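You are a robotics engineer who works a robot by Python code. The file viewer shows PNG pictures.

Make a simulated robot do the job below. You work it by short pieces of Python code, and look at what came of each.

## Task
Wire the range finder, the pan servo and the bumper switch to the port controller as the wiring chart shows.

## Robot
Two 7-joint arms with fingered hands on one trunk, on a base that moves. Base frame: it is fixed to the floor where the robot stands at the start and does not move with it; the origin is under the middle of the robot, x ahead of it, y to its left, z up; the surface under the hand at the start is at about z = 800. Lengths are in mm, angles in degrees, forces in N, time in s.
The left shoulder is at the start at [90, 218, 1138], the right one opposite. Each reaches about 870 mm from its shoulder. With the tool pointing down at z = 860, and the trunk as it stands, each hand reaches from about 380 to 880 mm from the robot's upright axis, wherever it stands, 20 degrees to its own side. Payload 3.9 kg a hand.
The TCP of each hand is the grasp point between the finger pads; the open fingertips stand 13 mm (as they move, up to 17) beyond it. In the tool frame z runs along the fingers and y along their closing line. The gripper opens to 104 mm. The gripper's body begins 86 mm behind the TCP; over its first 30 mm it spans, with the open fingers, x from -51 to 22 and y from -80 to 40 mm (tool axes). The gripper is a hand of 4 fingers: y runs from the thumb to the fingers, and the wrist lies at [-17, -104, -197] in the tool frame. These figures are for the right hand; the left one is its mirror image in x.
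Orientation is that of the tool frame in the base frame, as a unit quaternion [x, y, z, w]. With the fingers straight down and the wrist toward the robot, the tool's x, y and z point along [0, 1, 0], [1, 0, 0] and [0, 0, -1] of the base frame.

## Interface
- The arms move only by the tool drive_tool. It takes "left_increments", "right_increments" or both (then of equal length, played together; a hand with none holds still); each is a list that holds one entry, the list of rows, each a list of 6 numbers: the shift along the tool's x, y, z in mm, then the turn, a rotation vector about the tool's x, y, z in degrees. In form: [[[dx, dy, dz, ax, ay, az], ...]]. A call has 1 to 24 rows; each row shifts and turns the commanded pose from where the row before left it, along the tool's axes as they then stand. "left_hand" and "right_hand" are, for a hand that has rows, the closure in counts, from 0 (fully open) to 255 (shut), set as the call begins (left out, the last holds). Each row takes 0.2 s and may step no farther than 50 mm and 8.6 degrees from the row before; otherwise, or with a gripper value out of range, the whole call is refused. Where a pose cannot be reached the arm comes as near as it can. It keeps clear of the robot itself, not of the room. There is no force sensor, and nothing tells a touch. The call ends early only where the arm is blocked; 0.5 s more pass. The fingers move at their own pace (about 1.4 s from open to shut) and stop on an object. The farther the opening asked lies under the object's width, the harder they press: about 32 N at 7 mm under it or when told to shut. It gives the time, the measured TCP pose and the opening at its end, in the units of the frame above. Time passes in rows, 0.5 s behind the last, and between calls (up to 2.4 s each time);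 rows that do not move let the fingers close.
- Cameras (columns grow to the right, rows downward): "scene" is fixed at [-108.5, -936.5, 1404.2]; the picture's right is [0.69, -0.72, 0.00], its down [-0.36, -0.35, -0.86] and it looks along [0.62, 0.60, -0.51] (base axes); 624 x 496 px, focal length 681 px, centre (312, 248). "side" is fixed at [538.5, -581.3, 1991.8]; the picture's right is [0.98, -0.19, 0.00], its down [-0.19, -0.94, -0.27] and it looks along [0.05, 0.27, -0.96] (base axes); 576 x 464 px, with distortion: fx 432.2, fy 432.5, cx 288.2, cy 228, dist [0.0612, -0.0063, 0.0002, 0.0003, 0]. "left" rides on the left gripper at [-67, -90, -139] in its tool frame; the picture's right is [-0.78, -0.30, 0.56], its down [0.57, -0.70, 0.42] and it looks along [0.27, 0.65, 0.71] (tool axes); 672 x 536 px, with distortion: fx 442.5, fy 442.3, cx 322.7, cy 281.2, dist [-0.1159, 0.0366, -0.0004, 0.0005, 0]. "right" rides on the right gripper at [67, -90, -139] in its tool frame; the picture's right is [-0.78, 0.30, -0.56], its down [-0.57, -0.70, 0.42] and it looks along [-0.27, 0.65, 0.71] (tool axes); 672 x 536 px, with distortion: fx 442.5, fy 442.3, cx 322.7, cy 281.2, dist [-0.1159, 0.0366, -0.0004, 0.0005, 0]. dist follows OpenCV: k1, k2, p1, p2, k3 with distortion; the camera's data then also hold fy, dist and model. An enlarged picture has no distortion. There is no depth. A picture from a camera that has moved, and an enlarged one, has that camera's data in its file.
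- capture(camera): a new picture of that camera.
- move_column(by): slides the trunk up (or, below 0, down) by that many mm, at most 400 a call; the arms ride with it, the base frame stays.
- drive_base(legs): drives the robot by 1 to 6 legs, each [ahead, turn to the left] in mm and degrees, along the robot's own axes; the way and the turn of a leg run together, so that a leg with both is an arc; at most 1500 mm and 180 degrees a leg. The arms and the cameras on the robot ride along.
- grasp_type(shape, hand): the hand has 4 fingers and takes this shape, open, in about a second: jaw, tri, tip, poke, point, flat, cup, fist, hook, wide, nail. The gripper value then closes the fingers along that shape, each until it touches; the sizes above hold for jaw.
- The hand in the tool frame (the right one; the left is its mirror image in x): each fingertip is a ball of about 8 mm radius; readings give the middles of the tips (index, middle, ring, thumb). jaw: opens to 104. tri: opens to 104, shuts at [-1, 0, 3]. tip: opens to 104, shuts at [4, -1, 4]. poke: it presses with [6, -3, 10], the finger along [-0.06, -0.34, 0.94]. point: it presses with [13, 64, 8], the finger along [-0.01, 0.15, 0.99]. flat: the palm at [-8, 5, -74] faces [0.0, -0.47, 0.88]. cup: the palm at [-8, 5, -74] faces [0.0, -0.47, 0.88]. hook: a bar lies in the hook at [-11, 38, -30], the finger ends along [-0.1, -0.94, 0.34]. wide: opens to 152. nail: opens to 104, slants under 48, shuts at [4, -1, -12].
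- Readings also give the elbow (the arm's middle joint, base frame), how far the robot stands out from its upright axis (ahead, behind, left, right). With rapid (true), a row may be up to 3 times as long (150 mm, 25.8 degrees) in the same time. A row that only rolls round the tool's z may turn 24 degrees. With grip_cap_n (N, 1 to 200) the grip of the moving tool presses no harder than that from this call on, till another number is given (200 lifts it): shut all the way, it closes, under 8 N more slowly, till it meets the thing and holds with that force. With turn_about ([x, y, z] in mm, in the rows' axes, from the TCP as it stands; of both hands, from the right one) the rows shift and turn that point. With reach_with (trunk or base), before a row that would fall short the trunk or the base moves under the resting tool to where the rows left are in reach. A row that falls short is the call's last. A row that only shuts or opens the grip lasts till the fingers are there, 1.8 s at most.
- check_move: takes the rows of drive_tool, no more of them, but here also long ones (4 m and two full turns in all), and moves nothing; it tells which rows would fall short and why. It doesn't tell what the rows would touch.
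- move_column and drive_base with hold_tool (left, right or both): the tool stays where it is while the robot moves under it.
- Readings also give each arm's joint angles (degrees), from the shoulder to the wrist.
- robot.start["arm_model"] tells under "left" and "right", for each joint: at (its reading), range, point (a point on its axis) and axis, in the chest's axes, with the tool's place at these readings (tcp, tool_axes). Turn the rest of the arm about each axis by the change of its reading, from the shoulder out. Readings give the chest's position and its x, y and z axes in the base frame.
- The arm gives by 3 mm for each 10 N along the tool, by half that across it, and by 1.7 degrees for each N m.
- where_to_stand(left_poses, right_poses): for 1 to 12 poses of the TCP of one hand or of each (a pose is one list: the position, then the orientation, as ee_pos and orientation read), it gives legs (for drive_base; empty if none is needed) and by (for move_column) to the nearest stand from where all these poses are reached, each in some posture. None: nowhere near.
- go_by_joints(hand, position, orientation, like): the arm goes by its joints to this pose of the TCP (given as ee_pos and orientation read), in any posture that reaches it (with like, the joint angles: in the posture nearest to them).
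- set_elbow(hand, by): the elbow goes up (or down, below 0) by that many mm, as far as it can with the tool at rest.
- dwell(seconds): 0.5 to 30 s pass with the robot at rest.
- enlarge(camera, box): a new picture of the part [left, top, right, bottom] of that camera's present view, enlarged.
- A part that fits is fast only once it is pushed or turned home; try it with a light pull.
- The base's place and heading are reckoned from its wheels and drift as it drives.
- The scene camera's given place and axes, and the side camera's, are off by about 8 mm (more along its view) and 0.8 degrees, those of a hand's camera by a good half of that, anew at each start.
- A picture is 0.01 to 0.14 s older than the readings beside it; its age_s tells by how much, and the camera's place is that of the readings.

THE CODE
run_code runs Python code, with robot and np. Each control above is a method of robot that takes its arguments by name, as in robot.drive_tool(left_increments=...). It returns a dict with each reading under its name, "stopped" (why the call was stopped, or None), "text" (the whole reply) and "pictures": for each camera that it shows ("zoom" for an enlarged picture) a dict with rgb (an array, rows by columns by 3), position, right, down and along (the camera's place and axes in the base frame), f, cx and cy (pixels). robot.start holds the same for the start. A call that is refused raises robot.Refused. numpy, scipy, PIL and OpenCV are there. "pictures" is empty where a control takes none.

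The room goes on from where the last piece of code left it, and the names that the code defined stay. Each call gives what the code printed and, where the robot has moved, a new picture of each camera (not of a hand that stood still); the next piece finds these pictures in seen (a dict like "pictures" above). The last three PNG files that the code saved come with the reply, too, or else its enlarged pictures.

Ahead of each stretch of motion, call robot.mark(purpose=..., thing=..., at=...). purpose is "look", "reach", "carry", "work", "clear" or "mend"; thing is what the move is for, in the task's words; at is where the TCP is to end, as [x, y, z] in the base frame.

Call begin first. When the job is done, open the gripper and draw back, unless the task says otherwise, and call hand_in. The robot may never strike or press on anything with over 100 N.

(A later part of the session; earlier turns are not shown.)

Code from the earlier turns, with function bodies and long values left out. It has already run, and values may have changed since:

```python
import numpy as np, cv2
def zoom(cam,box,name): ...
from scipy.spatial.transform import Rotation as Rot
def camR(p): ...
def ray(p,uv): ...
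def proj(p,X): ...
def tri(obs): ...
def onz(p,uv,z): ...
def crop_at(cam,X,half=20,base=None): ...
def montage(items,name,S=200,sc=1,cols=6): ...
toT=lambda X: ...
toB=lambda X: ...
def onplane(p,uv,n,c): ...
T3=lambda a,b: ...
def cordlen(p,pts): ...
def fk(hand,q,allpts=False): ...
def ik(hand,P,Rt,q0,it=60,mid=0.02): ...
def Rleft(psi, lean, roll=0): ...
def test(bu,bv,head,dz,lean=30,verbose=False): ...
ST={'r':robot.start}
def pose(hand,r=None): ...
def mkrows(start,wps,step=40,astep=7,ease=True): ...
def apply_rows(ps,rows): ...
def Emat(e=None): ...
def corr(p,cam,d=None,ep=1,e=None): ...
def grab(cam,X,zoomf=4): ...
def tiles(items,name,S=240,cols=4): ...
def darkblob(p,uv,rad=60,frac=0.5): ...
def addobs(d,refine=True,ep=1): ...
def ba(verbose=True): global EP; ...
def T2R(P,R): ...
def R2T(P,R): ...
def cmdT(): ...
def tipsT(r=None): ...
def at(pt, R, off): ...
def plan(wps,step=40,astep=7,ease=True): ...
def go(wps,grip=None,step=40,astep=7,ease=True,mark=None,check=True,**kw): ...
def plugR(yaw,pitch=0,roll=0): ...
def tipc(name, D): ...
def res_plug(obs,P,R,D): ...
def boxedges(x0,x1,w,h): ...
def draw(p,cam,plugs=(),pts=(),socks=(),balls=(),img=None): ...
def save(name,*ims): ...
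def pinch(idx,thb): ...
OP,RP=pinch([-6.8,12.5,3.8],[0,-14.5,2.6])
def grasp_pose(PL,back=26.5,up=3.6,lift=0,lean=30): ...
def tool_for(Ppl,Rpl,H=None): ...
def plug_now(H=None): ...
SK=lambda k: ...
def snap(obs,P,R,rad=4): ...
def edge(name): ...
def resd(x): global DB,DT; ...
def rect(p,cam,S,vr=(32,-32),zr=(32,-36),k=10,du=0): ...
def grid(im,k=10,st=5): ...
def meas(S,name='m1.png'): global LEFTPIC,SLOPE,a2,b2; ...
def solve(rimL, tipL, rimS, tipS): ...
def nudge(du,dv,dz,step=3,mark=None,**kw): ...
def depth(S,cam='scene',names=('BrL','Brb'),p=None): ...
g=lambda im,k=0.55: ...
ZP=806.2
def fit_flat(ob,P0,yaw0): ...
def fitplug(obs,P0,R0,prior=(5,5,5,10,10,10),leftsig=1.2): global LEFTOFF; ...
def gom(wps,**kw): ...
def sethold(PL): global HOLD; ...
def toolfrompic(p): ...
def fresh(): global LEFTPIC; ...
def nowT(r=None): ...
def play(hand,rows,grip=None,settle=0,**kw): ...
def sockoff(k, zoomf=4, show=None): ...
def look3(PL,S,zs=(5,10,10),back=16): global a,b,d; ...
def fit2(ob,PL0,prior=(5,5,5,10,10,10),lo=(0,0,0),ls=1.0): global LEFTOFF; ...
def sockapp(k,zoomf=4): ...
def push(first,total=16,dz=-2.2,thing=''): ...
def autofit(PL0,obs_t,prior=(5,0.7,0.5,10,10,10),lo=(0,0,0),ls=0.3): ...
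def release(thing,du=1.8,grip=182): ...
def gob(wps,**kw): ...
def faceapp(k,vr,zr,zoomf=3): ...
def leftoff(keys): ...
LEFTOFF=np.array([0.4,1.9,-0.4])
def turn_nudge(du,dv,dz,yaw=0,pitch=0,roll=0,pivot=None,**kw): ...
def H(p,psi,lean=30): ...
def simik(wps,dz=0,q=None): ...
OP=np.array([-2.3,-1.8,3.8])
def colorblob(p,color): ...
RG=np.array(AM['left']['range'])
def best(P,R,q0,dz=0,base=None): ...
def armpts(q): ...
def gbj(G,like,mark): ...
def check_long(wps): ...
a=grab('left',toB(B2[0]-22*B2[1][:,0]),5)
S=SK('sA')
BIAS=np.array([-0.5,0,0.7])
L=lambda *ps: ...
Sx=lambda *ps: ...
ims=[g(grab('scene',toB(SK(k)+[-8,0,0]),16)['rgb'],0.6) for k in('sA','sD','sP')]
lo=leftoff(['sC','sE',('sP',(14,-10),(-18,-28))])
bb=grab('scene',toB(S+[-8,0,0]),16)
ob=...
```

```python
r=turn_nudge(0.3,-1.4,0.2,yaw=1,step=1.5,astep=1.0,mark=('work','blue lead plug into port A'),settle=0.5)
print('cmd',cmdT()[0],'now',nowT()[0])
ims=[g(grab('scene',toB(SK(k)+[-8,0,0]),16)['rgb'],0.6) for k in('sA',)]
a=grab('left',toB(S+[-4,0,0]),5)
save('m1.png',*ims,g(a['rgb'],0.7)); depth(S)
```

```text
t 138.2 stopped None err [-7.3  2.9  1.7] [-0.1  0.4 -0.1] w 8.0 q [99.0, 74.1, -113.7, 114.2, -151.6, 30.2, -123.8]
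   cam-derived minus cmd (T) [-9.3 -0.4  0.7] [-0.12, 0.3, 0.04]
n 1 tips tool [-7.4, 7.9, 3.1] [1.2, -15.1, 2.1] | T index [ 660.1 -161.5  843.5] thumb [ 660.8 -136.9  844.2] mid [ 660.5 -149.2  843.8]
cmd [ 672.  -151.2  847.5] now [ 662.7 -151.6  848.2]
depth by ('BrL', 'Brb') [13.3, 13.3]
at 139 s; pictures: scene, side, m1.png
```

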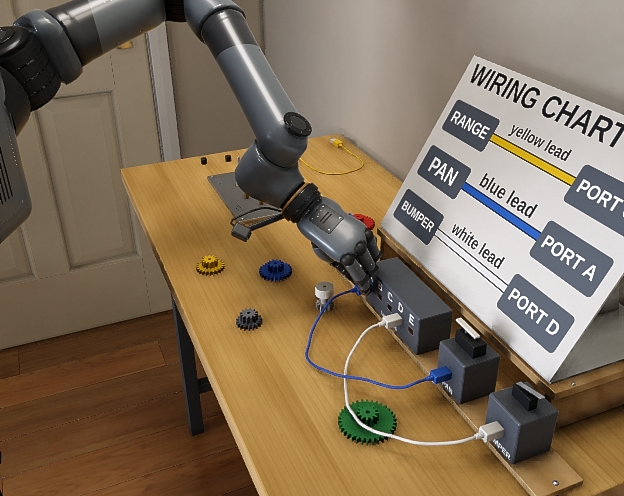

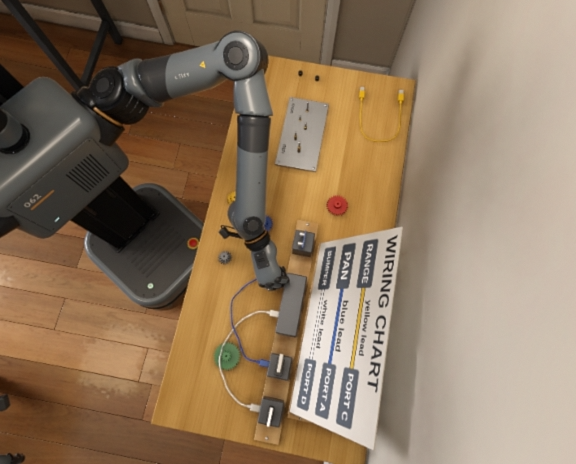

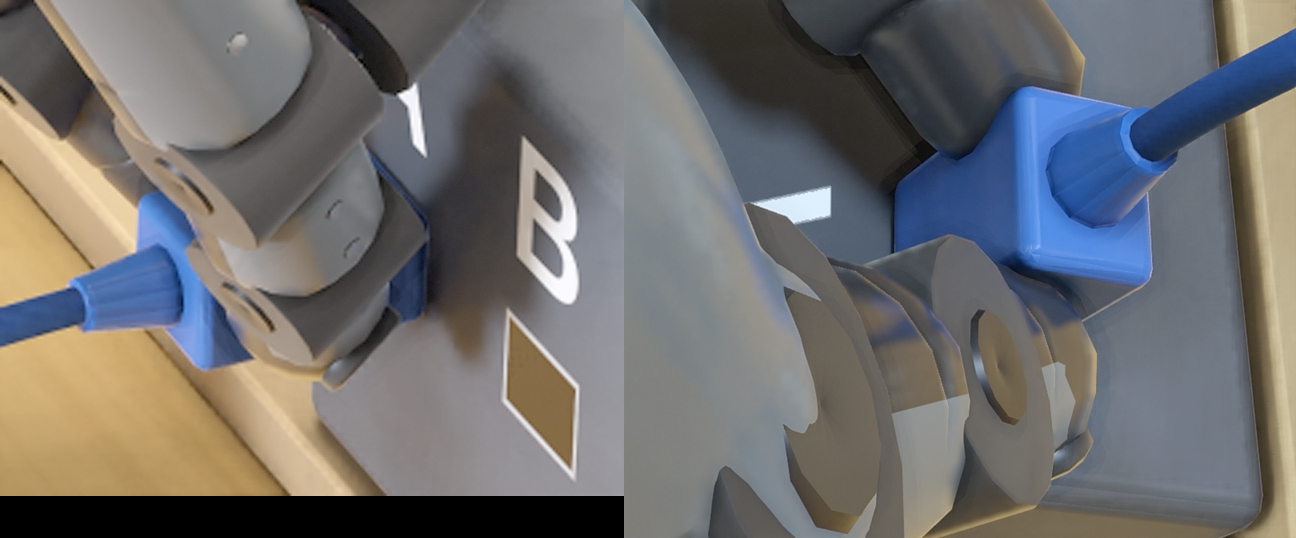

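```python
r=nudge(-9.3,0,0.8,step=3.2,mark=('work','blue lead plug in port A, light pull'),settle=0.5)
print('cmd',cmdT()[0],'now',nowT()[0])
ims=[g(grab('scene',toB(SK(k)+[-8,0,0]),16)['rgb'],0.6) for k in('sA',)]
a=grab('left',toB(S+[-4,0,0]),5)
save('m1.png',*ims,g(a['rgb'],0.7)); depth(S)
```

```text
t 139.4 stopped None err [-0.4  1.2  1. ] [-0.1  0.2  0.3] w 8.0 q [98.9, 74.4, -113.4, 115.1, -151.8, 31.3, -123.6]
   cam-derived minus cmd (T) [-0.7  1.1  1.2] [-0.22, 0.15, 0.4]
n 3 tips tool [-7.4, 7.9, 3.1] [2.9, -13.9, 2.3] | T index [ 659.4 -160.   844.8] thumb [ 661.8 -136.   846.3] mid [ 660.6 -148.   845.5]
plug by reading [13.2  0.6 -0. ]
cmd [ 662.7 -151.2  848.3] now [ 661.9 -150.   849.4]
depth by ('BrL', 'Brb') [13.3, 13.2]
at 140 s; pictures: scene, side, m1.png
```

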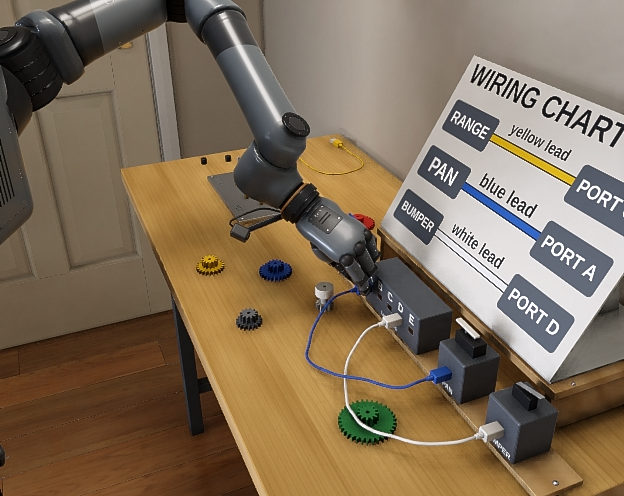

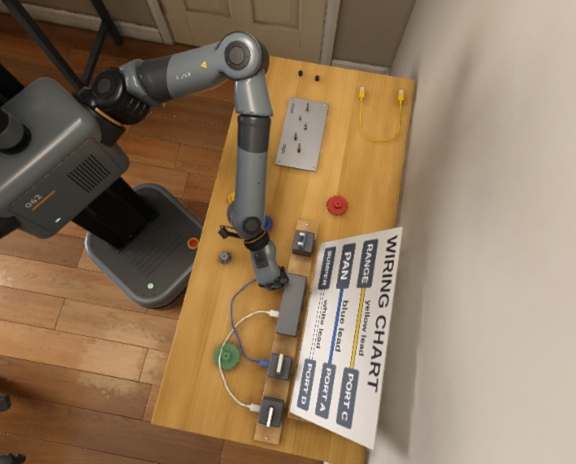

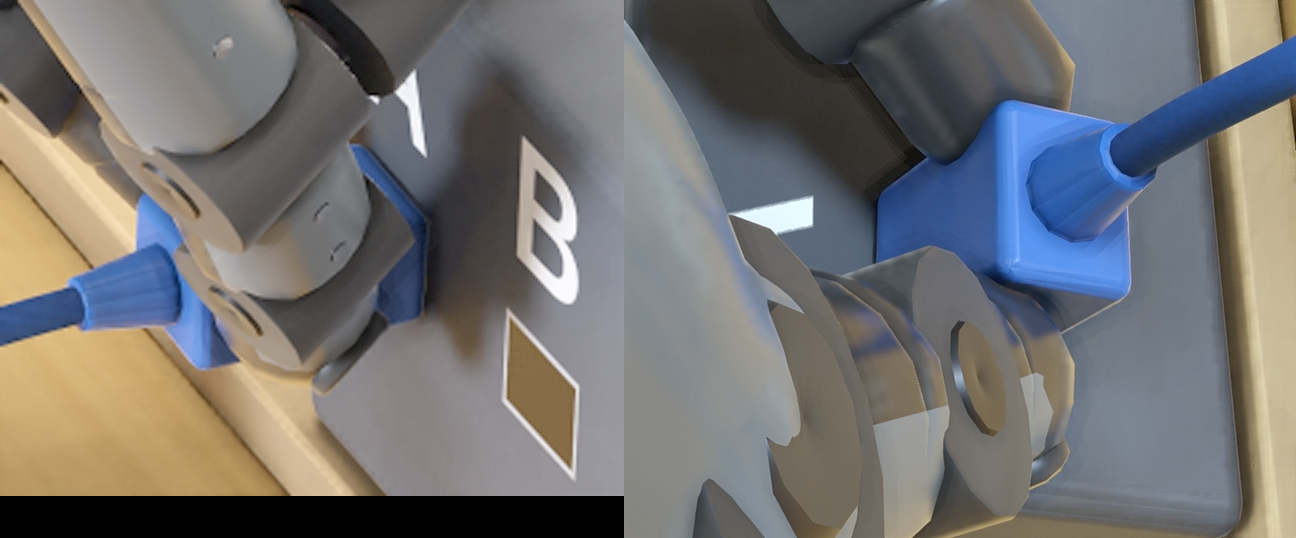

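```python
print('BIAS',BIAS)
r=nudge(-1.4,0,0,step=3.2,mark=('work','blue lead plug in port A, light pull'),settle=0.5)
print('cmd',cmdT()[0],'now',nowT()[0])
ims=[g(grab('scene',toB(SK(k)+[-8,0,0]),16)['rgb'],0.6) for k in('sA',)]
a=grab('left',toB(S+[-4,0,0]),5)
save('m1.png',*ims,g(a['rgb'],0.7)); depth(S)
```

```text
BIAS [-0.5  0.   0.7]
t 140.4 stopped None err [0.5 0.9 0.6] [-0.2  0.1  0.3] w 7.9 q [98.7, 74.5, -113.1, 115.5, -152.3, 31.8, -123.4]
   cam-derived minus cmd (T) [1.3 1.1 0. ] [-0.13, 0.0, 0.47]
n 1 tips tool [-7.4, 7.9, 3.1] [2.9, -13.9, 2.3] | T index [ 660.  -160.   843.6] thumb [ 662.4 -136.   845.1] mid [ 661.2 -148.   844.4]
plug by reading [13.8  0.7 -1.1]
cmd [ 661.3 -151.2  848.3] now [ 662.5 -150.   848.3]
depth by ('BrL', 'Brb') [13.1, 13.0]
at 141 s; pictures: scene, side, m1.png
```

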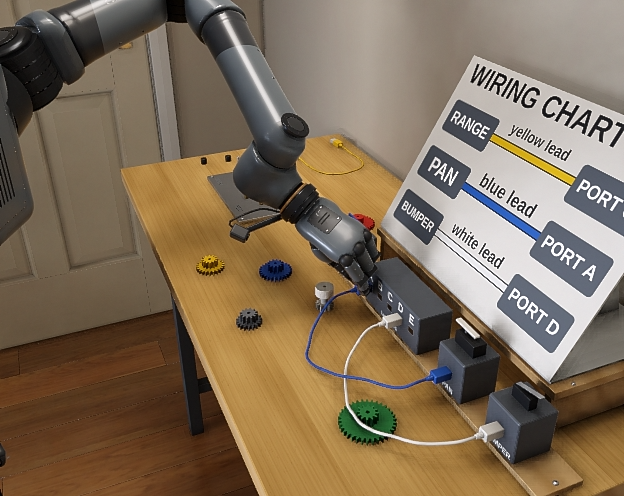

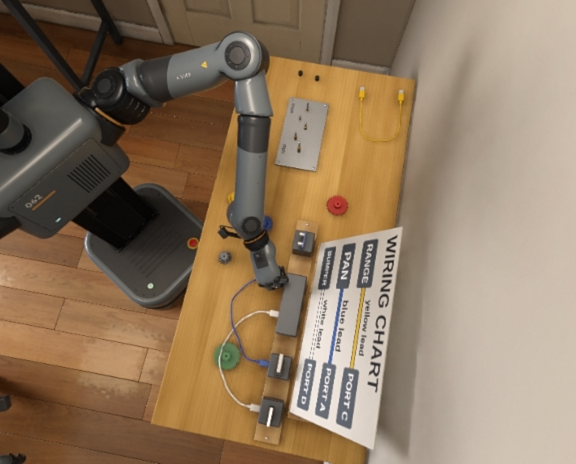

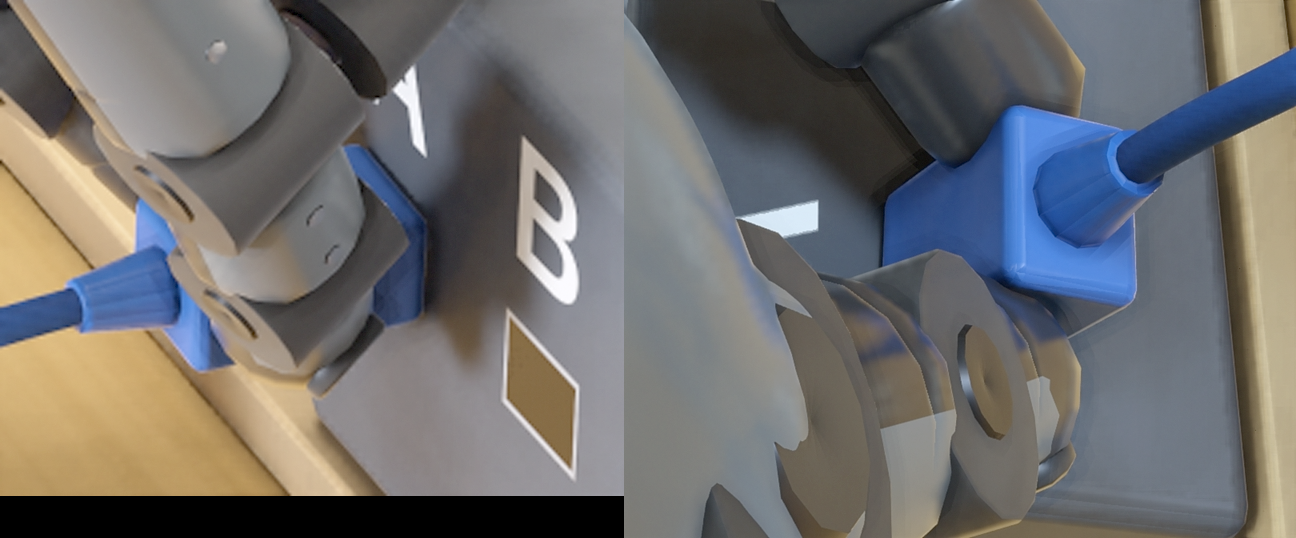

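```python
print(RG, OP, np.degrees(Rot.from_matrix(RP).as_rotvec()))
def topmap(p,cam,ur,vr,z=806,k=2.0):
    us=np.arange(ur[1],ur[0],-1/k); vs=np.arange(vr[1],vr[0],-1/k); V,U=np.meshgrid(vs,us)
    X=np.stack([U,V,np.full_like(U,z)],-1).reshape(-1,3); uv=proj(corr(p,cam),toB(X)).reshape(U.shape+(2,)).astype('f4')
    im=cv2.remap(p['rgb'],uv[...,0],uv[...,1],cv2.INTER_CUBIC)
    for u in range(int(np.ceil(ur[0]/50))*50,ur[1],50):
        y=int((ur[1]-u)*k); cv2.line(im,(0,y),(12,y),(255,255,255),1); cv2.putText(im,str(u),(14,y+4),0,0.4,(255,255,255),1)
    for v in range(int(np.ceil(vr[0]/50))*50,vr[1],50):
        x=int((vr[1]-v)*k); cv2.line(im,(x,0),(x,12),(255,255,255),1); cv2.putText(im,str(v),(x-14,26),0,0.4,(255,255,255),1)
        for u in range(int(np.ceil(ur[0]/50))*50,ur[1],50): cv2.circle(im,(x,int((ur[1]-u)*k)),1,(255,255,255),-1)
    return im
p=grab('side',toB([560,-180,810]),1.7); q=grab('scene',toB([560,-180,810]),1.4)
save('map.png',topmap(p,'side',(380,760),(-520,140),k=2))
save('map2.png',topmap(q,'scene',(380,760),(-520,140),k=2))
zs=grab('side',toB([850,440,806]),5); zc=grab('scene',toB([850,440,806]),6)
save('m1.png',zs['rgb'],zc['rgb'])
```

```text
[[ -66.  170.]
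 [ -23.  147.]
 [-147.  147.]
 [   2.  144.]
 [-164.  164.]
 [-115.  115.]
 [-172.  172.]] [-2.3 -1.8  3.8] [ 2.5  0.3 14.1]
at 141 s; pictures: map.png, map2.png, m1.png
```

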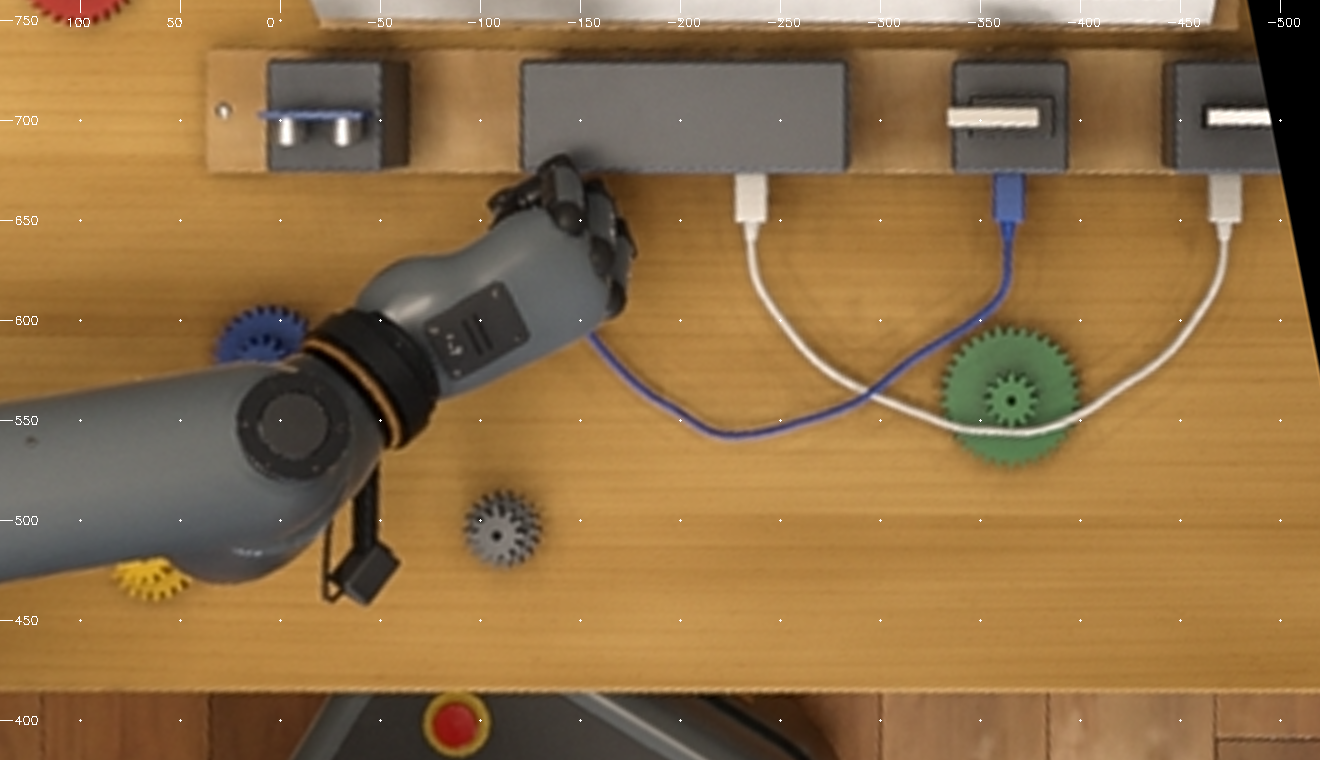

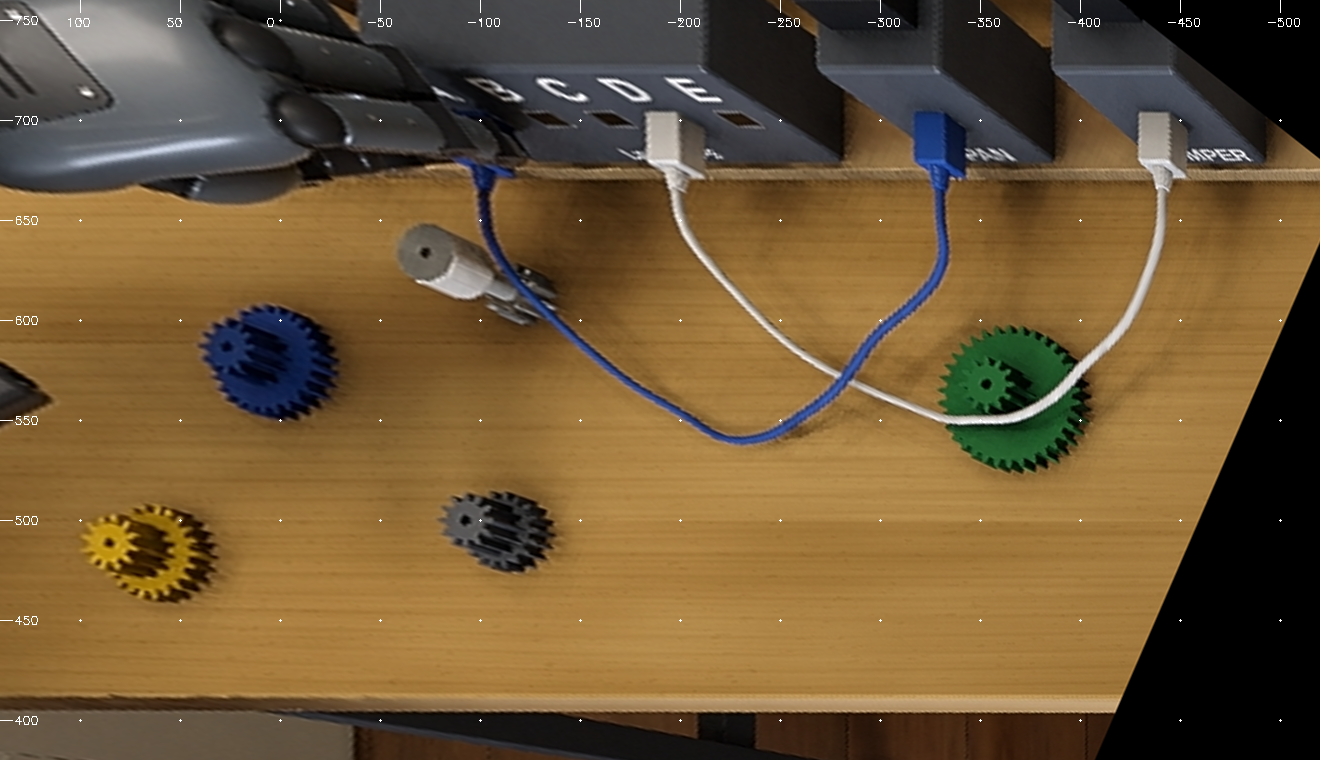

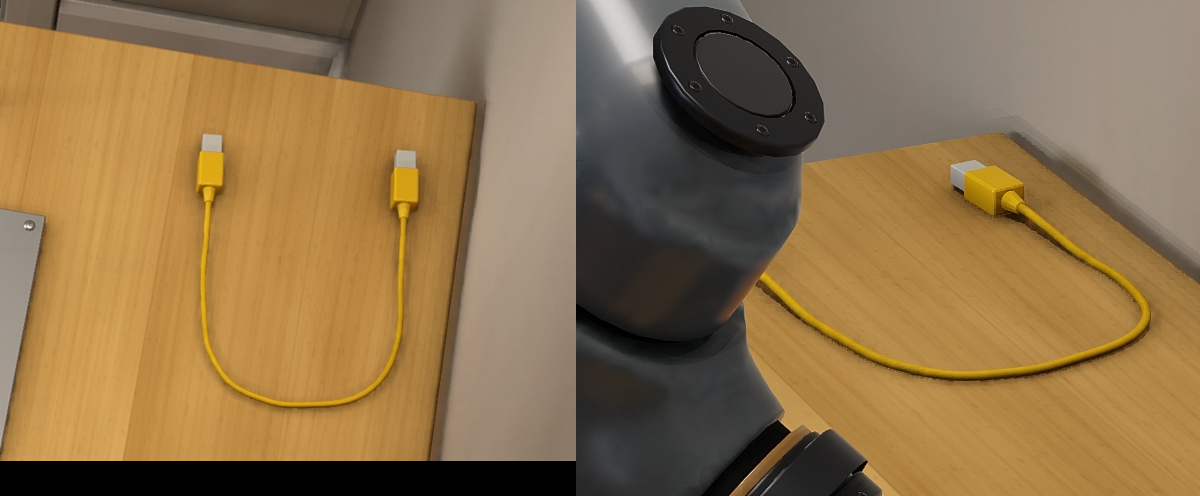

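```python
fresh()
save('m1.png',g(grab('left',toB(SK('sD')+[-4,0,0]),8)['rgb'],0.7),g(grab('left',toB(SK('sP')+[-4,0,0]),12)['rgb'],0.7),g(grab('side',toB(SK('sD')+[-4,0,0]),16)['rgb'],0.7))
q=corr(zs,'side')
tipy=toT(onz(q,(212,136),810)); rear=toT(onz(q,(209,190),811)); print(tipy,rear,np.degrees(np.arctan2(*(tipy-rear)[[1,0]])))
print('shoulder',R2T(np.array(ST['r']['chest position']),np.eye(3))[0])
qn=[75,116,-124,109,19,-47,88]
for nm,G in [('y1',H((794,470,810),95)),('up',H((790,440,1250),85)),('mid',H((620,60,1250),50)),('td',H((500,-330,1200),25)),('td2',H((520,-240,1100),20)),('R',H((650,-39,843),0)),('y2',H((462,-285,810),-110)),('y2b',H((462,-285,810),-130)),('y2c',H((462,-285,810),-90)),('sw',H((540,-250,920),-50)),('C',H((650,-208,843),0))]:
    for q0 in (qn,[75,80,-114,110,19,-30,-20]):
        qq,m,e=best(*G,q0); ap=armpts(qq); print(nm,qq,m,e,'elbow',ap['elbow'].round(),'wrist',ap['wrist'].round(),'cam',ap['cam'].round())
```

```text
[792.1 495.7 810. ] [795.8 457.  811. ] 95.4095776308811
shoulder [  64.3   -3.  1121. ]
y1 [  53.  107. -107.   90.   29.  -41.   91.] 40 0.0 elbow [ 415.  374. 1190.] wrist [690. 357. 974.] cam [729. 322. 887.]
y1 [-67. 133.  -8.  84.  34. -26. 117.] -1 0.0 elbow [ 454.  303. 1230.] wrist [692. 358. 978.] cam [731. 321. 891.]
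up [120. 118. -96.  86.  58. -83.  13.] 29 0.0 elbow [ 379.  386. 1221.] wrist [ 669.  343. 1416.] cam [ 702.  301. 1329.]
up [120. 118. -96.  86.  58. -83.  13.] 29 0.0 elbow [ 379.  386. 1221.] wrist [ 669.  343. 1416.] cam [ 702.  301. 1329.]
mid [136. 337. -88. 266.  82. -79. -56.] -190 0.0 elbow [ 240. -145. 1232.] wrist [ 467.   54. 1415.] cam [ 469.   -1. 1329.]
mid [  67.  104.  -19.  132.   81. -103.   39.] 12 0.0 elbow [ 424.  352. 1233.] wrist [ 471.   55. 1417.] cam [ 473.    0. 1330.]
td [-47. 174.  89.  97.  82. -80.  55.] -27 0.0 elbow [ 414.   75. 1333.] wrist [ 357. -271. 1365.] cam [ 335. -321. 1278.]
td [ 434.  -31.    7.  101.  133.  113. -211.] -264 0.0 elbow [ 320. -132. 1048.] wrist [ 354. -274. 1367.] cam [ 335. -324. 1280.]
td2 [ -18.  183. -134.  255.  -77.  -40.   56.] -111 0.0 elbow [ 294.  128. 1405.] wrist [ 385. -169. 1262.] cam [ 361. -217. 1174.]
td2 [ 160.   52. -132.  134.   74.  -48.   78.] 10 0.0 elbow [ 367.  146. 1420.] wrist [ 385. -170. 1266.] cam [ 360. -218. 1179.]
R [  89.  100. -129.  126.  -26.  -19.   83.] 18 0.0 elbow [ 448.  342. 1205.] wrist [ 545.   76. 1008.] cam [507.  39. 921.]
R [  89.  100. -129.  126.  -26.  -19.   83.] 18 0.0 elbow [ 448.  342. 1205.] wrist [ 545.   76. 1008.] cam [507.  39. 921.]
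y2 [  45.  -37.   51.   81.  167. -226.   11.] -111 0.0 elbow [285. -84. 947.] wrist [ 603. -225.  976.] cam [ 582. -177.  888.]
y2 [  61.   40.  -62.   89.  124.  -75. -116.] 40 0.0 elbow [ 528.  113. 1040.] wrist [ 603. -225.  978.] cam [ 583. -176.  891.]
y2b [-1018.  1403.   429.   431.   859.  -222. -1454.] -1282 0.0 elbow [ 307. -109.  990.] wrist [ 614. -278.  978.] cam [ 612. -225.  891.]
y2b [  76.   31.  -77.   71.  137.  -88. -137.] 27 0.0 elbow [ 524.   41. 1087.] wrist [ 615. -280.  979.] cam [ 612. -227.  892.]
y2c [-138.  201.  -27.  289.  -97.  -86. -109.] -145 0.0 elbow [404. 114. 931.] wrist [ 573. -181.  975.] cam [ 536. -142.  889.]
y2c [  63.   50.  -70.  103.  123.  -50. -101.] 41 0.0 elbow [ 537.  154. 1068.] wrist [ 573. -185.  978.] cam [ 537. -146.  890.]
sw [-125.  164.  -56.  283. -246.   45.   89.] -139 0.0 elbow [ 483.  243. 1067.] wrist [ 561. -100. 1087.] cam [508. -94. 999.]
sw [ 116.   68. -118.  123.  143.   -8.  -75.] 21 0.0 elbow [ 503.  187. 1283.] wrist [ 556. -100. 1088.] cam [ 503.  -92. 1001.]
C [ 12.   7. -18. 114.   6. -69. -29.] 30 0.0 elbow [329. 124. 845.] wrist [ 546.  -95. 1007.] cam [ 506. -132.  921.]
C [  90.   68. -119.  116.    3.  -34.   75.] 28 0.0 elbow [ 533.  204. 1188.] wrist [ 546.  -92. 1005.] cam [ 505. -128.  919.]
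at 141 s; pictures: m1.png
```

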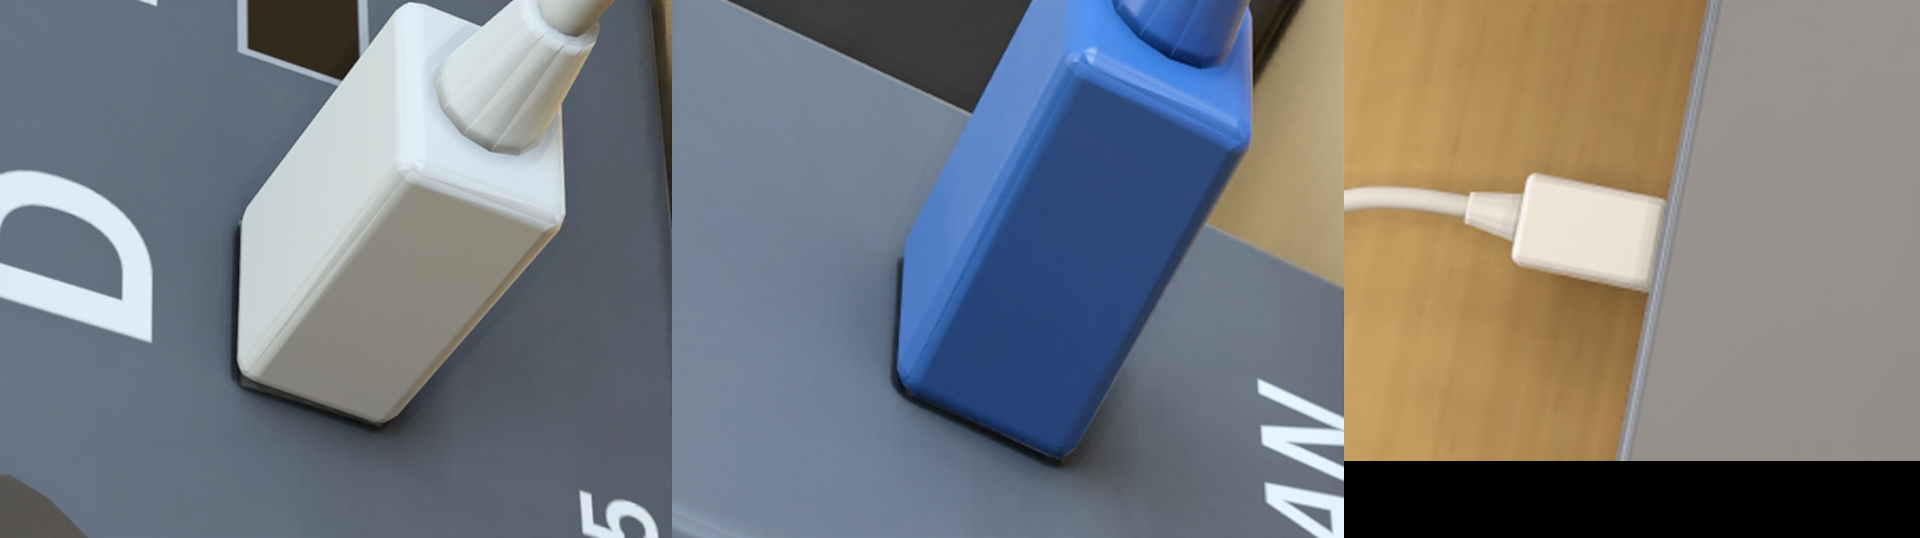

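```python
Y1=(np.array([792.1,495.9,ZP]),plugR(95.4))
P0,R0=cmdT()
W=[(P0+[1.8,0,0]+[-12,0,30],R0),H((600,-110,930),8)]
simik(W)
qs=np.array(best(*W[-1],ST['r']['left_joint angles'])[0]); print(qs)
r=ST['r']; C=np.array(r['chest position']); A=np.array(r['chest axes']).T
p,Rr=T2R(*W[-1]); qs=ik('left',A.T@(p-C),A.T@Rr,r['left_joint angles'],it=80)[0]; print(qs.round())
G=H((790,440,900),95.4); qe=best(*G,qn)[0]; print(qe)
for t in np.linspace(0,1,13):
    ap=armpts(qs+(qe-qs)*t); print(round(t,2),{k:v.round().astype(int).tolist() for k,v in ap.items()})
```

```text
[ 651. -151.  878.] [  88.   81.  -96.  118. -141.   35. -141.] 0.0 23 elbow [ 510.  259. 1204.]
[ 601. -111.  935.] [  89.   93.  -89.  133. -132.   46. -144.] 0.0 11 elbow [ 475.  308. 1220.]
[ 133.   82. -135.  132. -138.   38. -124.]
[  89.   93.  -89.  133. -132.   46. -144.]
[ 58. 117. -98. 102.  39. -51.  76.]
0.0 {'tcp': [601, -111, 935], 'elbow': [475, 308, 1220], 'wrist': [482, -13, 1096], 'hubp': [535, -26, 1161], 'hubm': [429, 1, 1031], 'cam': [448, -55, 1009]}
0.08 {'tcp': [562, -123, 920], 'elbow': [469, 317, 1216], 'wrist': [492, -3, 1095], 'hubp': [562, -7, 1144], 'hubm': [423, 0, 1047], 'cam': [442, -76, 1044]}
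0.17 {'tcp': [542, -142, 934], 'elbow': [462, 326, 1213], 'wrist': [506, 6, 1096], 'hubp': [586, 15, 1126], 'hubm': [427, -3, 1067], 'cam': [470, -89, 1089]}
0.25 {'tcp': [553, -159, 966], 'elbow': [455, 334, 1210], 'wrist': [524, 18, 1098], 'hubp': [606, 41, 1106], 'hubm': [443, -5, 1090], 'cam': [527, -81, 1124]}
0.33 {'tcp': [595, -162, 1002], 'elbow': [448, 342, 1208], 'wrist': [546, 32, 1099], 'hubp': [621, 69, 1087], 'hubm': [470, -5, 1111], 'cam': [597, -47, 1138]}
0.42 {'tcp': [660, -141, 1030], 'elbow': [440, 349, 1207], 'wrist': [570, 51, 1099], 'hubp': [632, 99, 1069], 'hubm': [507, 2, 1130], 'cam': [659, 10, 1126]}
0.5 {'tcp': [734, -91, 1042], 'elbow': [432, 356, 1207], 'wrist': [595, 74, 1098], 'hubp': [640, 130, 1052], 'hubm': [551, 19, 1144], 'cam': [697, 76, 1094]}
0.58 {'tcp': [800, -16, 1036], 'elbow': [423, 363, 1208], 'wrist': [621, 104, 1095], 'hubp': [643, 161, 1036], 'hubm': [598, 46, 1153], 'cam': [708, 137, 1053]}
0.67 {'tcp': [846, 77, 1016], 'elbow': [415, 369, 1209], 'wrist': [644, 139, 1090], 'hubp': [644, 193, 1024], 'hubm': [644, 85, 1155], 'cam': [700, 181, 1015]}
0.75 {'tcp': [865, 177, 986], 'elbow': [406, 374, 1212], 'wrist': [664, 180, 1083], 'hubp': [643, 224, 1014], 'hubm': [685, 136, 1153], 'cam': [688, 208, 988]}
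0.83 {'tcp': [858, 275, 954], 'elbow': [397, 378, 1214], 'wrist': [678, 226, 1076], 'hubp': [639, 255, 1006], 'hubm': [717, 196, 1146], 'cam': [687, 225, 974]}
0.92 {'tcp': [830, 363, 924], 'elbow': [388, 382, 1218], 'wrist': [686, 275, 1069], 'hubp': [635, 285, 1002], 'hubm': [737, 264, 1136], 'cam': [702, 248, 971]}
1.0 {'tcp': [787, 441, 900], 'elbow': [379, 385, 1222], 'wrist': [686, 326, 1063], 'hubp': [629, 315, 1000], 'hubm': [743, 336, 1125], 'cam': [725, 290, 975]}
at 141 s; pictures: none, as the robot has not moved
```

```python
def trace(W1,G,qlike=qn):
    p,Rr=T2R(*W1); qs=ik('left',A.T@(p-C),A.T@Rr,r['left_joint angles'],it=120)[0]; qe=best(*G,qlike)[0]; print(qs.round(),qe)
    worst=1e9; low=1e9
    for t in np.linspace(0,1,25):
        ap=armpts(qs+(qe-qs)*t); x=ap['tcp']; zc_=np.clip(x[2],830,1130); uc=750+(zc_-830)/2
        d_=np.hypot(max(0,(uc-x[0])*0.894),max(0,x[1]+25)); worst=min(worst,d_); low=min(low,x[2])
    print('chart clearance',round(worst),'lowest',round(low)); return qe
for W1 in (H((600,-110,930),8),H((600,-70,940),5),H((610,-30,950),0)):
    for G in (H((790,440,900),95.4),H((730,420,920),92),H((700,400,930),85)):
        trace(W1,G)
```

```text
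[  89.   93.  -88.  133. -132.   46. -144.] [ 58. 117. -98. 102.  39. -51.  76.]
chart clearance 48 lowest 900
[  89.   93.  -88.  133. -132.   46. -144.] [ 58. 130. -98. 118.  34. -51.  78.]
chart clearance 90 lowest 921
[  89.   93.  -88.  133. -132.   46. -144.] [ 57. 137. -99. 127.  28. -46.  78.]
chart clearance 112 lowest 919
[  72.  105.  -73.  136. -124.   38. -158.] [ 58. 117. -98. 102.  39. -51.  76.]
chart clearance 72 lowest 900
[  72.  105.  -73.  136. -124.   38. -158.] [ 58. 130. -98. 118.  34. -51.  78.]
chart clearance 107 lowest 927
[  72.  105.  -73.  136. -124.   38. -158.] [ 57. 137. -99. 127.  28. -46.  78.]
chart clearance 128 lowest 930
[  -0.  142.   -6.  132. -123.    5. -138.] [ 58. 117. -98. 102.  39. -51.  76.]
chart clearance 127 lowest 900
[  -0.  142.   -6.  132. -123.    5. -138.] [ 58. 130. -98. 118.  34. -51.  78.]
chart clearance 149 lowest 927
[  -0.  142.   -6.  132. -123.    5. -138.] [ 57. 137. -99. 127.  28. -46.  78.]
chart clearance 165 lowest 930
at 141 s; pictures: none, as the robot has not moved
```

```python
W1=H((600,-90,935),6); G=H((735,425,915),92); qe=trace(W1,G)
release('blue lead plug in port A',du=1.6)
P0,R0=cmdT()
go([(P0+[-12,0,30],R0),W1],step=30,mark=('clear','blue lead plug in port A'))
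depth(S)
```

```text
[  83.   99.  -83.  135. -128.   41. -151.] [ 57. 128. -98. 116.  33. -50.  79.]
chart clearance 93 lowest 919
t 142.0 stopped None err [-1.1 -0.3  0.1] [-0.   0.1 -0. ] w 25.2 q [98.8, 74.3, -113.2, 115.3, -152.1, 31.3, -123.6]
   cam-derived minus cmd (T) [-1.8 -0.2 -0.1] [-0.15, 0.17, 0.0]
t 143.5 stopped None err [1.4 3.1 1. ] [-0.3 -0.   0. ] w 30.3 q [116.9, 97.6, -119.7, 134.6, -132.6, 37.3, -143.8]
   cam-derived minus cmd (T) [0.6 2.2 1.7] [-0.26, -0.11, 0.11]
n 5 tips tool [-9.0, 22.2, 4.2] [0.1, -24.2, 4.1] | T index [ 602.4 -112.7  937.1] thumb [596.2 -65.9 933.9] mid [599.3 -89.3 935.5]
depth by ('BrL', 'Brb') [13.3, 12.9]
at 143 s; pictures: scene, left, side, 633_zoom.png
```

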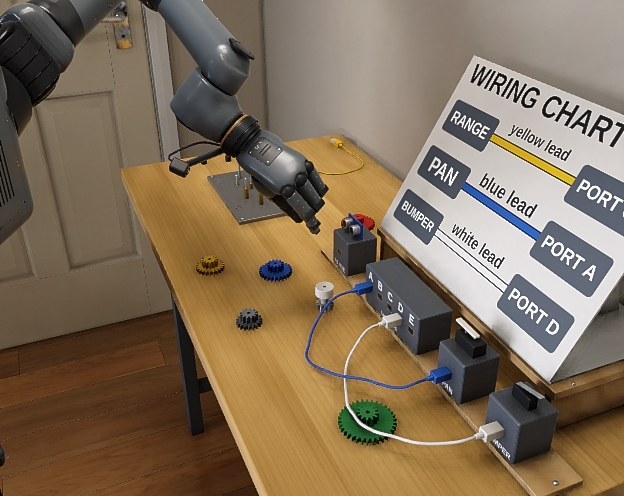

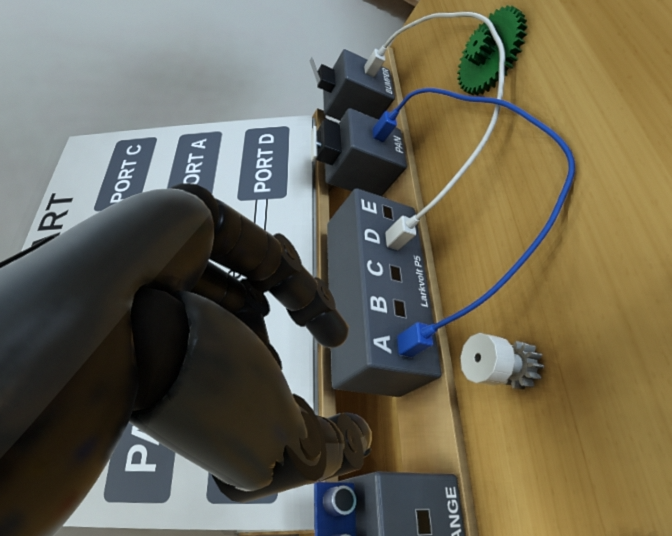

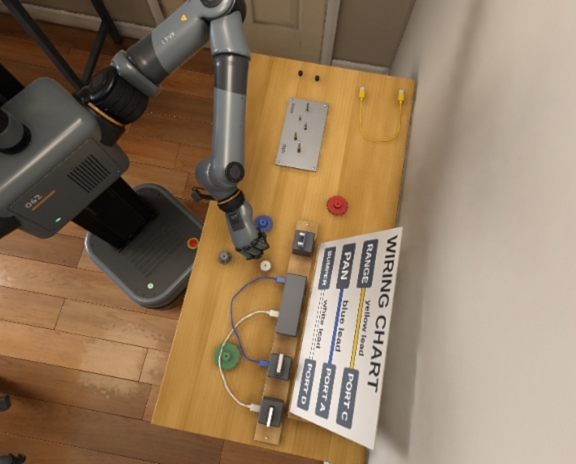

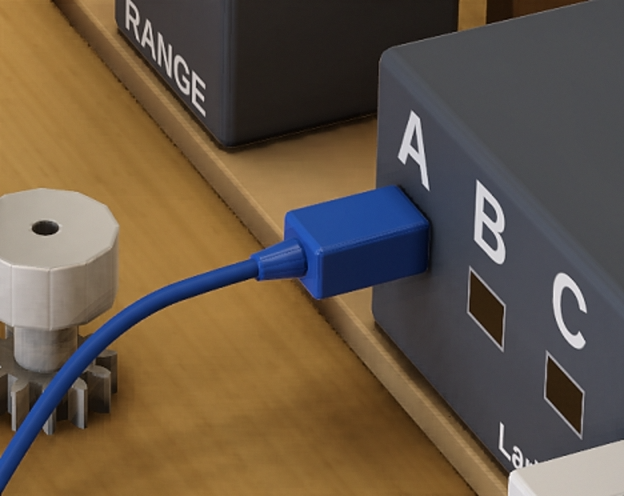

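```python
r=ST['r']; C=np.array(r['chest position']); A=np.array(r['chest axes']).T; print(C)
qe=trace(W1,G)
qs=np.array(r['left_joint angles'])
for t in np.linspace(0,1,9):
    ap=armpts(qs+(qe-qs)*t); print(round(t,2),{k:v.round().astype(int).tolist() for k,v in ap.items()})
b=grab('scene',toB([793,478,806]),14); d=grab('side',toB([793,478,806]),14)
save('m1.png',draw(b,'scene',[Y1]),draw(d,'side',[Y1]))
```

```text
[  59.3  -30.2 1121.7]
[  83.   99.  -83.  135. -129.   41. -151.] [ 57. 128. -98. 116.  33. -50.  79.]
chart clearance 93 lowest 920
0.0 {'tcp': [601, -88, 940], 'elbow': [449, 321, 1252], 'wrist': [486, 15, 1101], 'hubp': [538, -1, 1166], 'hubm': [433, 30, 1036], 'cam': [451, -26, 1014]}
0.12 {'tcp': [544, -116, 935], 'elbow': [441, 336, 1238], 'wrist': [493, 27, 1099], 'hubp': [567, 31, 1139], 'hubm': [418, 23, 1058], 'cam': [445, -60, 1074]}
0.25 {'tcp': [544, -143, 980], 'elbow': [430, 351, 1226], 'wrist': [508, 42, 1100], 'hubp': [589, 67, 1110], 'hubm': [428, 17, 1091], 'cam': [513, -54, 1133]}
0.38 {'tcp': [610, -133, 1032], 'elbow': [416, 364, 1219], 'wrist': [532, 64, 1102], 'hubp': [601, 108, 1081], 'hubm': [462, 20, 1123], 'cam': [606, 7, 1143]}
0.5 {'tcp': [707, -67, 1054], 'elbow': [399, 376, 1217], 'wrist': [560, 95, 1101], 'hubp': [605, 151, 1056], 'hubm': [515, 39, 1147], 'cam': [662, 101, 1100]}
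0.62 {'tcp': [785, 49, 1037], 'elbow': [382, 385, 1219], 'wrist': [589, 137, 1097], 'hubp': [601, 194, 1036], 'hubm': [576, 80, 1159], 'cam': [661, 178, 1038]}
0.75 {'tcp': [814, 185, 995], 'elbow': [364, 391, 1225], 'wrist': [612, 190, 1091], 'hubp': [593, 236, 1022], 'hubm': [632, 144, 1160], 'cam': [637, 216, 996]}
0.88 {'tcp': [793, 313, 951], 'elbow': [347, 394, 1236], 'wrist': [626, 251, 1085], 'hubp': [582, 275, 1017], 'hubm': [671, 226, 1153], 'cam': [637, 234, 985]}
1.0 {'tcp': [740, 422, 920], 'elbow': [331, 394, 1249], 'wrist': [628, 315, 1081], 'hubp': [570, 312, 1019], 'hubm': [686, 318, 1143], 'cam': [667, 277, 995]}
at 143 s; pictures: m1.png
```

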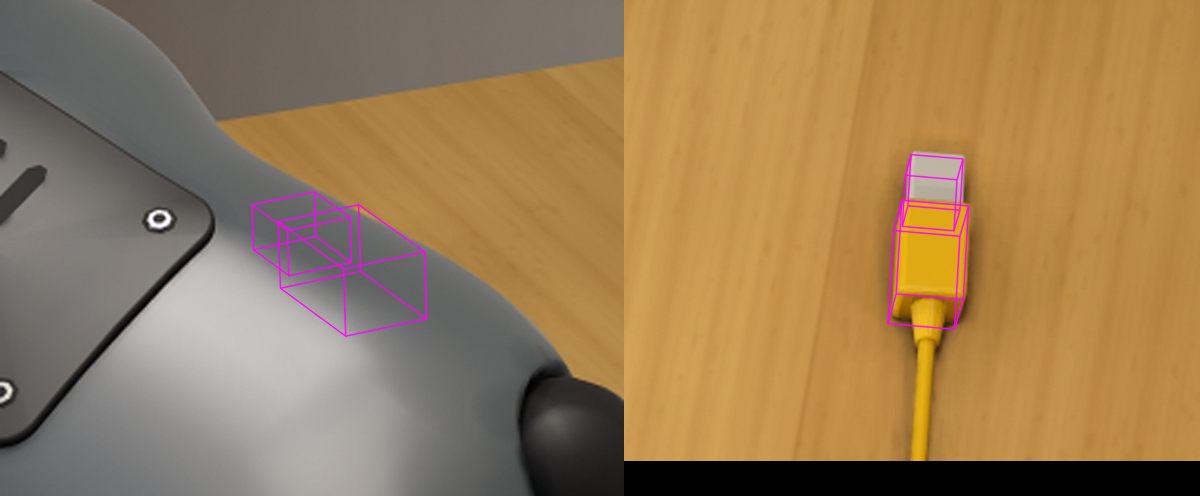

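```python
Y1=(np.array([792.1,496.5,ZP]),plugR(96))
r=gbj(G,qe,('reach','yellow lead, first plug'))
assert r['stopped'] is None and abs(r['left_joint angles'][4]-qe[4])<60
gob([grasp_pose(Y1,back=27,up=3.6,lift=24)],step=30,mark=('reach','yellow lead, first plug'),settle=0.5)
look3(Y1,S,zs=(4,14,14))
```

```text
148.0 None [53.9, 128.5, -95.9, 116.2, 33.1, -49.3, 80.1] [ 0.3 -1.2 -0.8]
t 149.3 stopped None err [-0.5  1.9  0.8] [-0.2  0.1 -0.2] w 30.3 q [49.5, 109.8, -99.9, 92.1, 32.7, -42.3, 86.6]
   cam-derived minus cmd (T) [-1.7  1.6 -0. ] [-0.22, -0.08, -0.1]
n 4 tips tool [-9.0, 22.2, 4.2] [0.1, -24.2, 4.1] | T index [818.6 472.9 833.3] thumb [771.8 466.8 830.4] mid [795.2 469.9 831.9]
at 150 s; pictures: scene, left, side, m1.png
```

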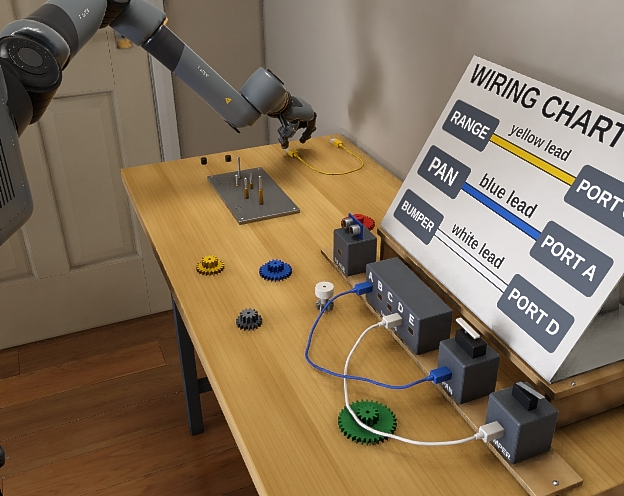

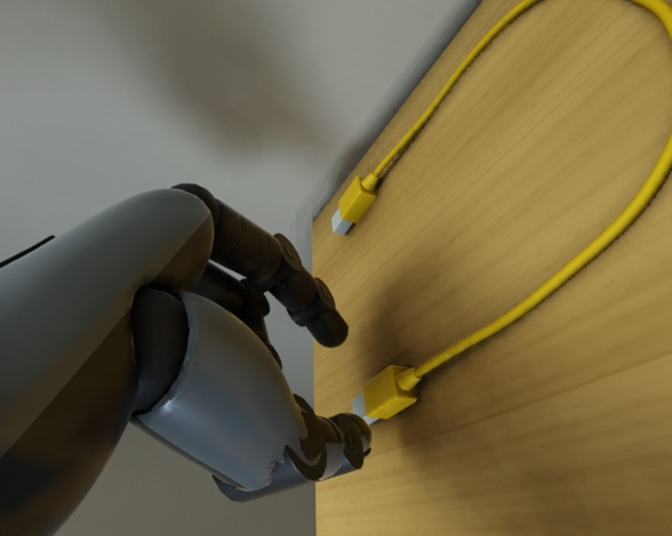

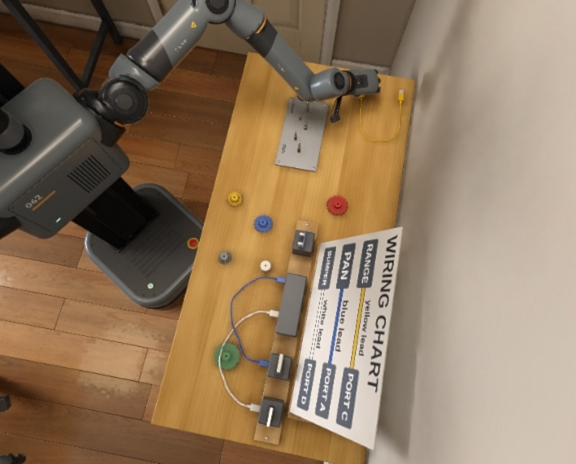

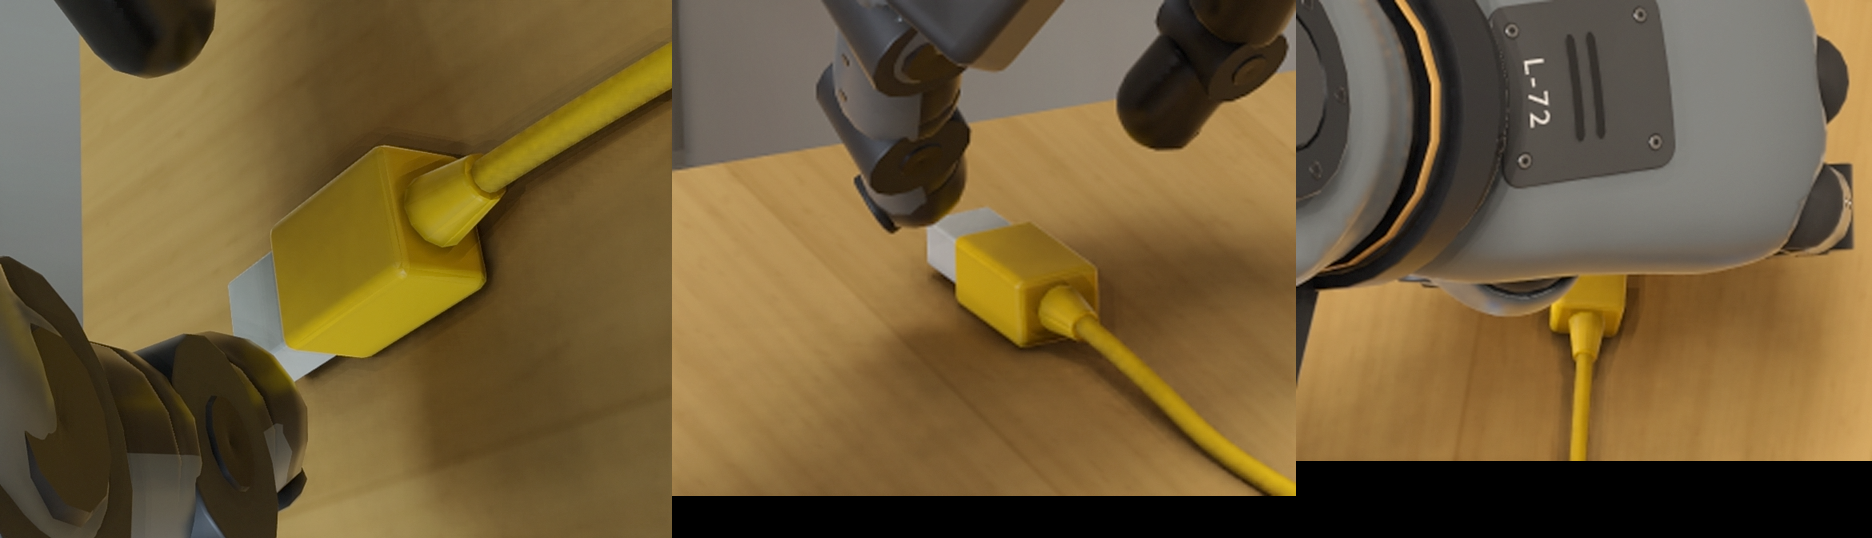

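```python
ob=[('left',a,{'BtR':[(290,214),(360,160)],'Bft':[(275,260),(283,325)],'BfL':[(310,351),(350,356)],'BbL':[(390,344),(465,298)],'Brb':[(481,245),(484,268)],'BrR':[(405,147),(445,154)],'TtR':[(240,275),(262,260)],'Tft':[(230,300),(232,325)]})]
PL=fit2(ob,Y1,prior=(5,5,0.15,0.3,0.3,10),lo=(0,0,0),ls=0.6)
print(nowT()[0],cmdT()[0],LEFTOFF)
```

```text
P [790.57, 498.67, 806.17] yaw,pitchup,roll 96.0 0.1 0.1 leftoff [0.02, -0.03, 0.84] sd [0.64, 0.86, 0.15, 0.27, 0.31, 0.34] res [('le:Brb', -1.9)]
P [790.6, 498.48, 806.14] yaw,pitchup,roll 95.7 0.1 0.1 leftoff [-0.0, 0.0, 0.53] sd [0.62, 0.8, 0.15, 0.24, 0.29, 0.29] res []
rel. socket [114.3 647.  -33.5]
[794.7 471.7 837.7] [796.4 470.1 837.8] [-0.   0.   0.5]
at 150 s; pictures: fit.png
```

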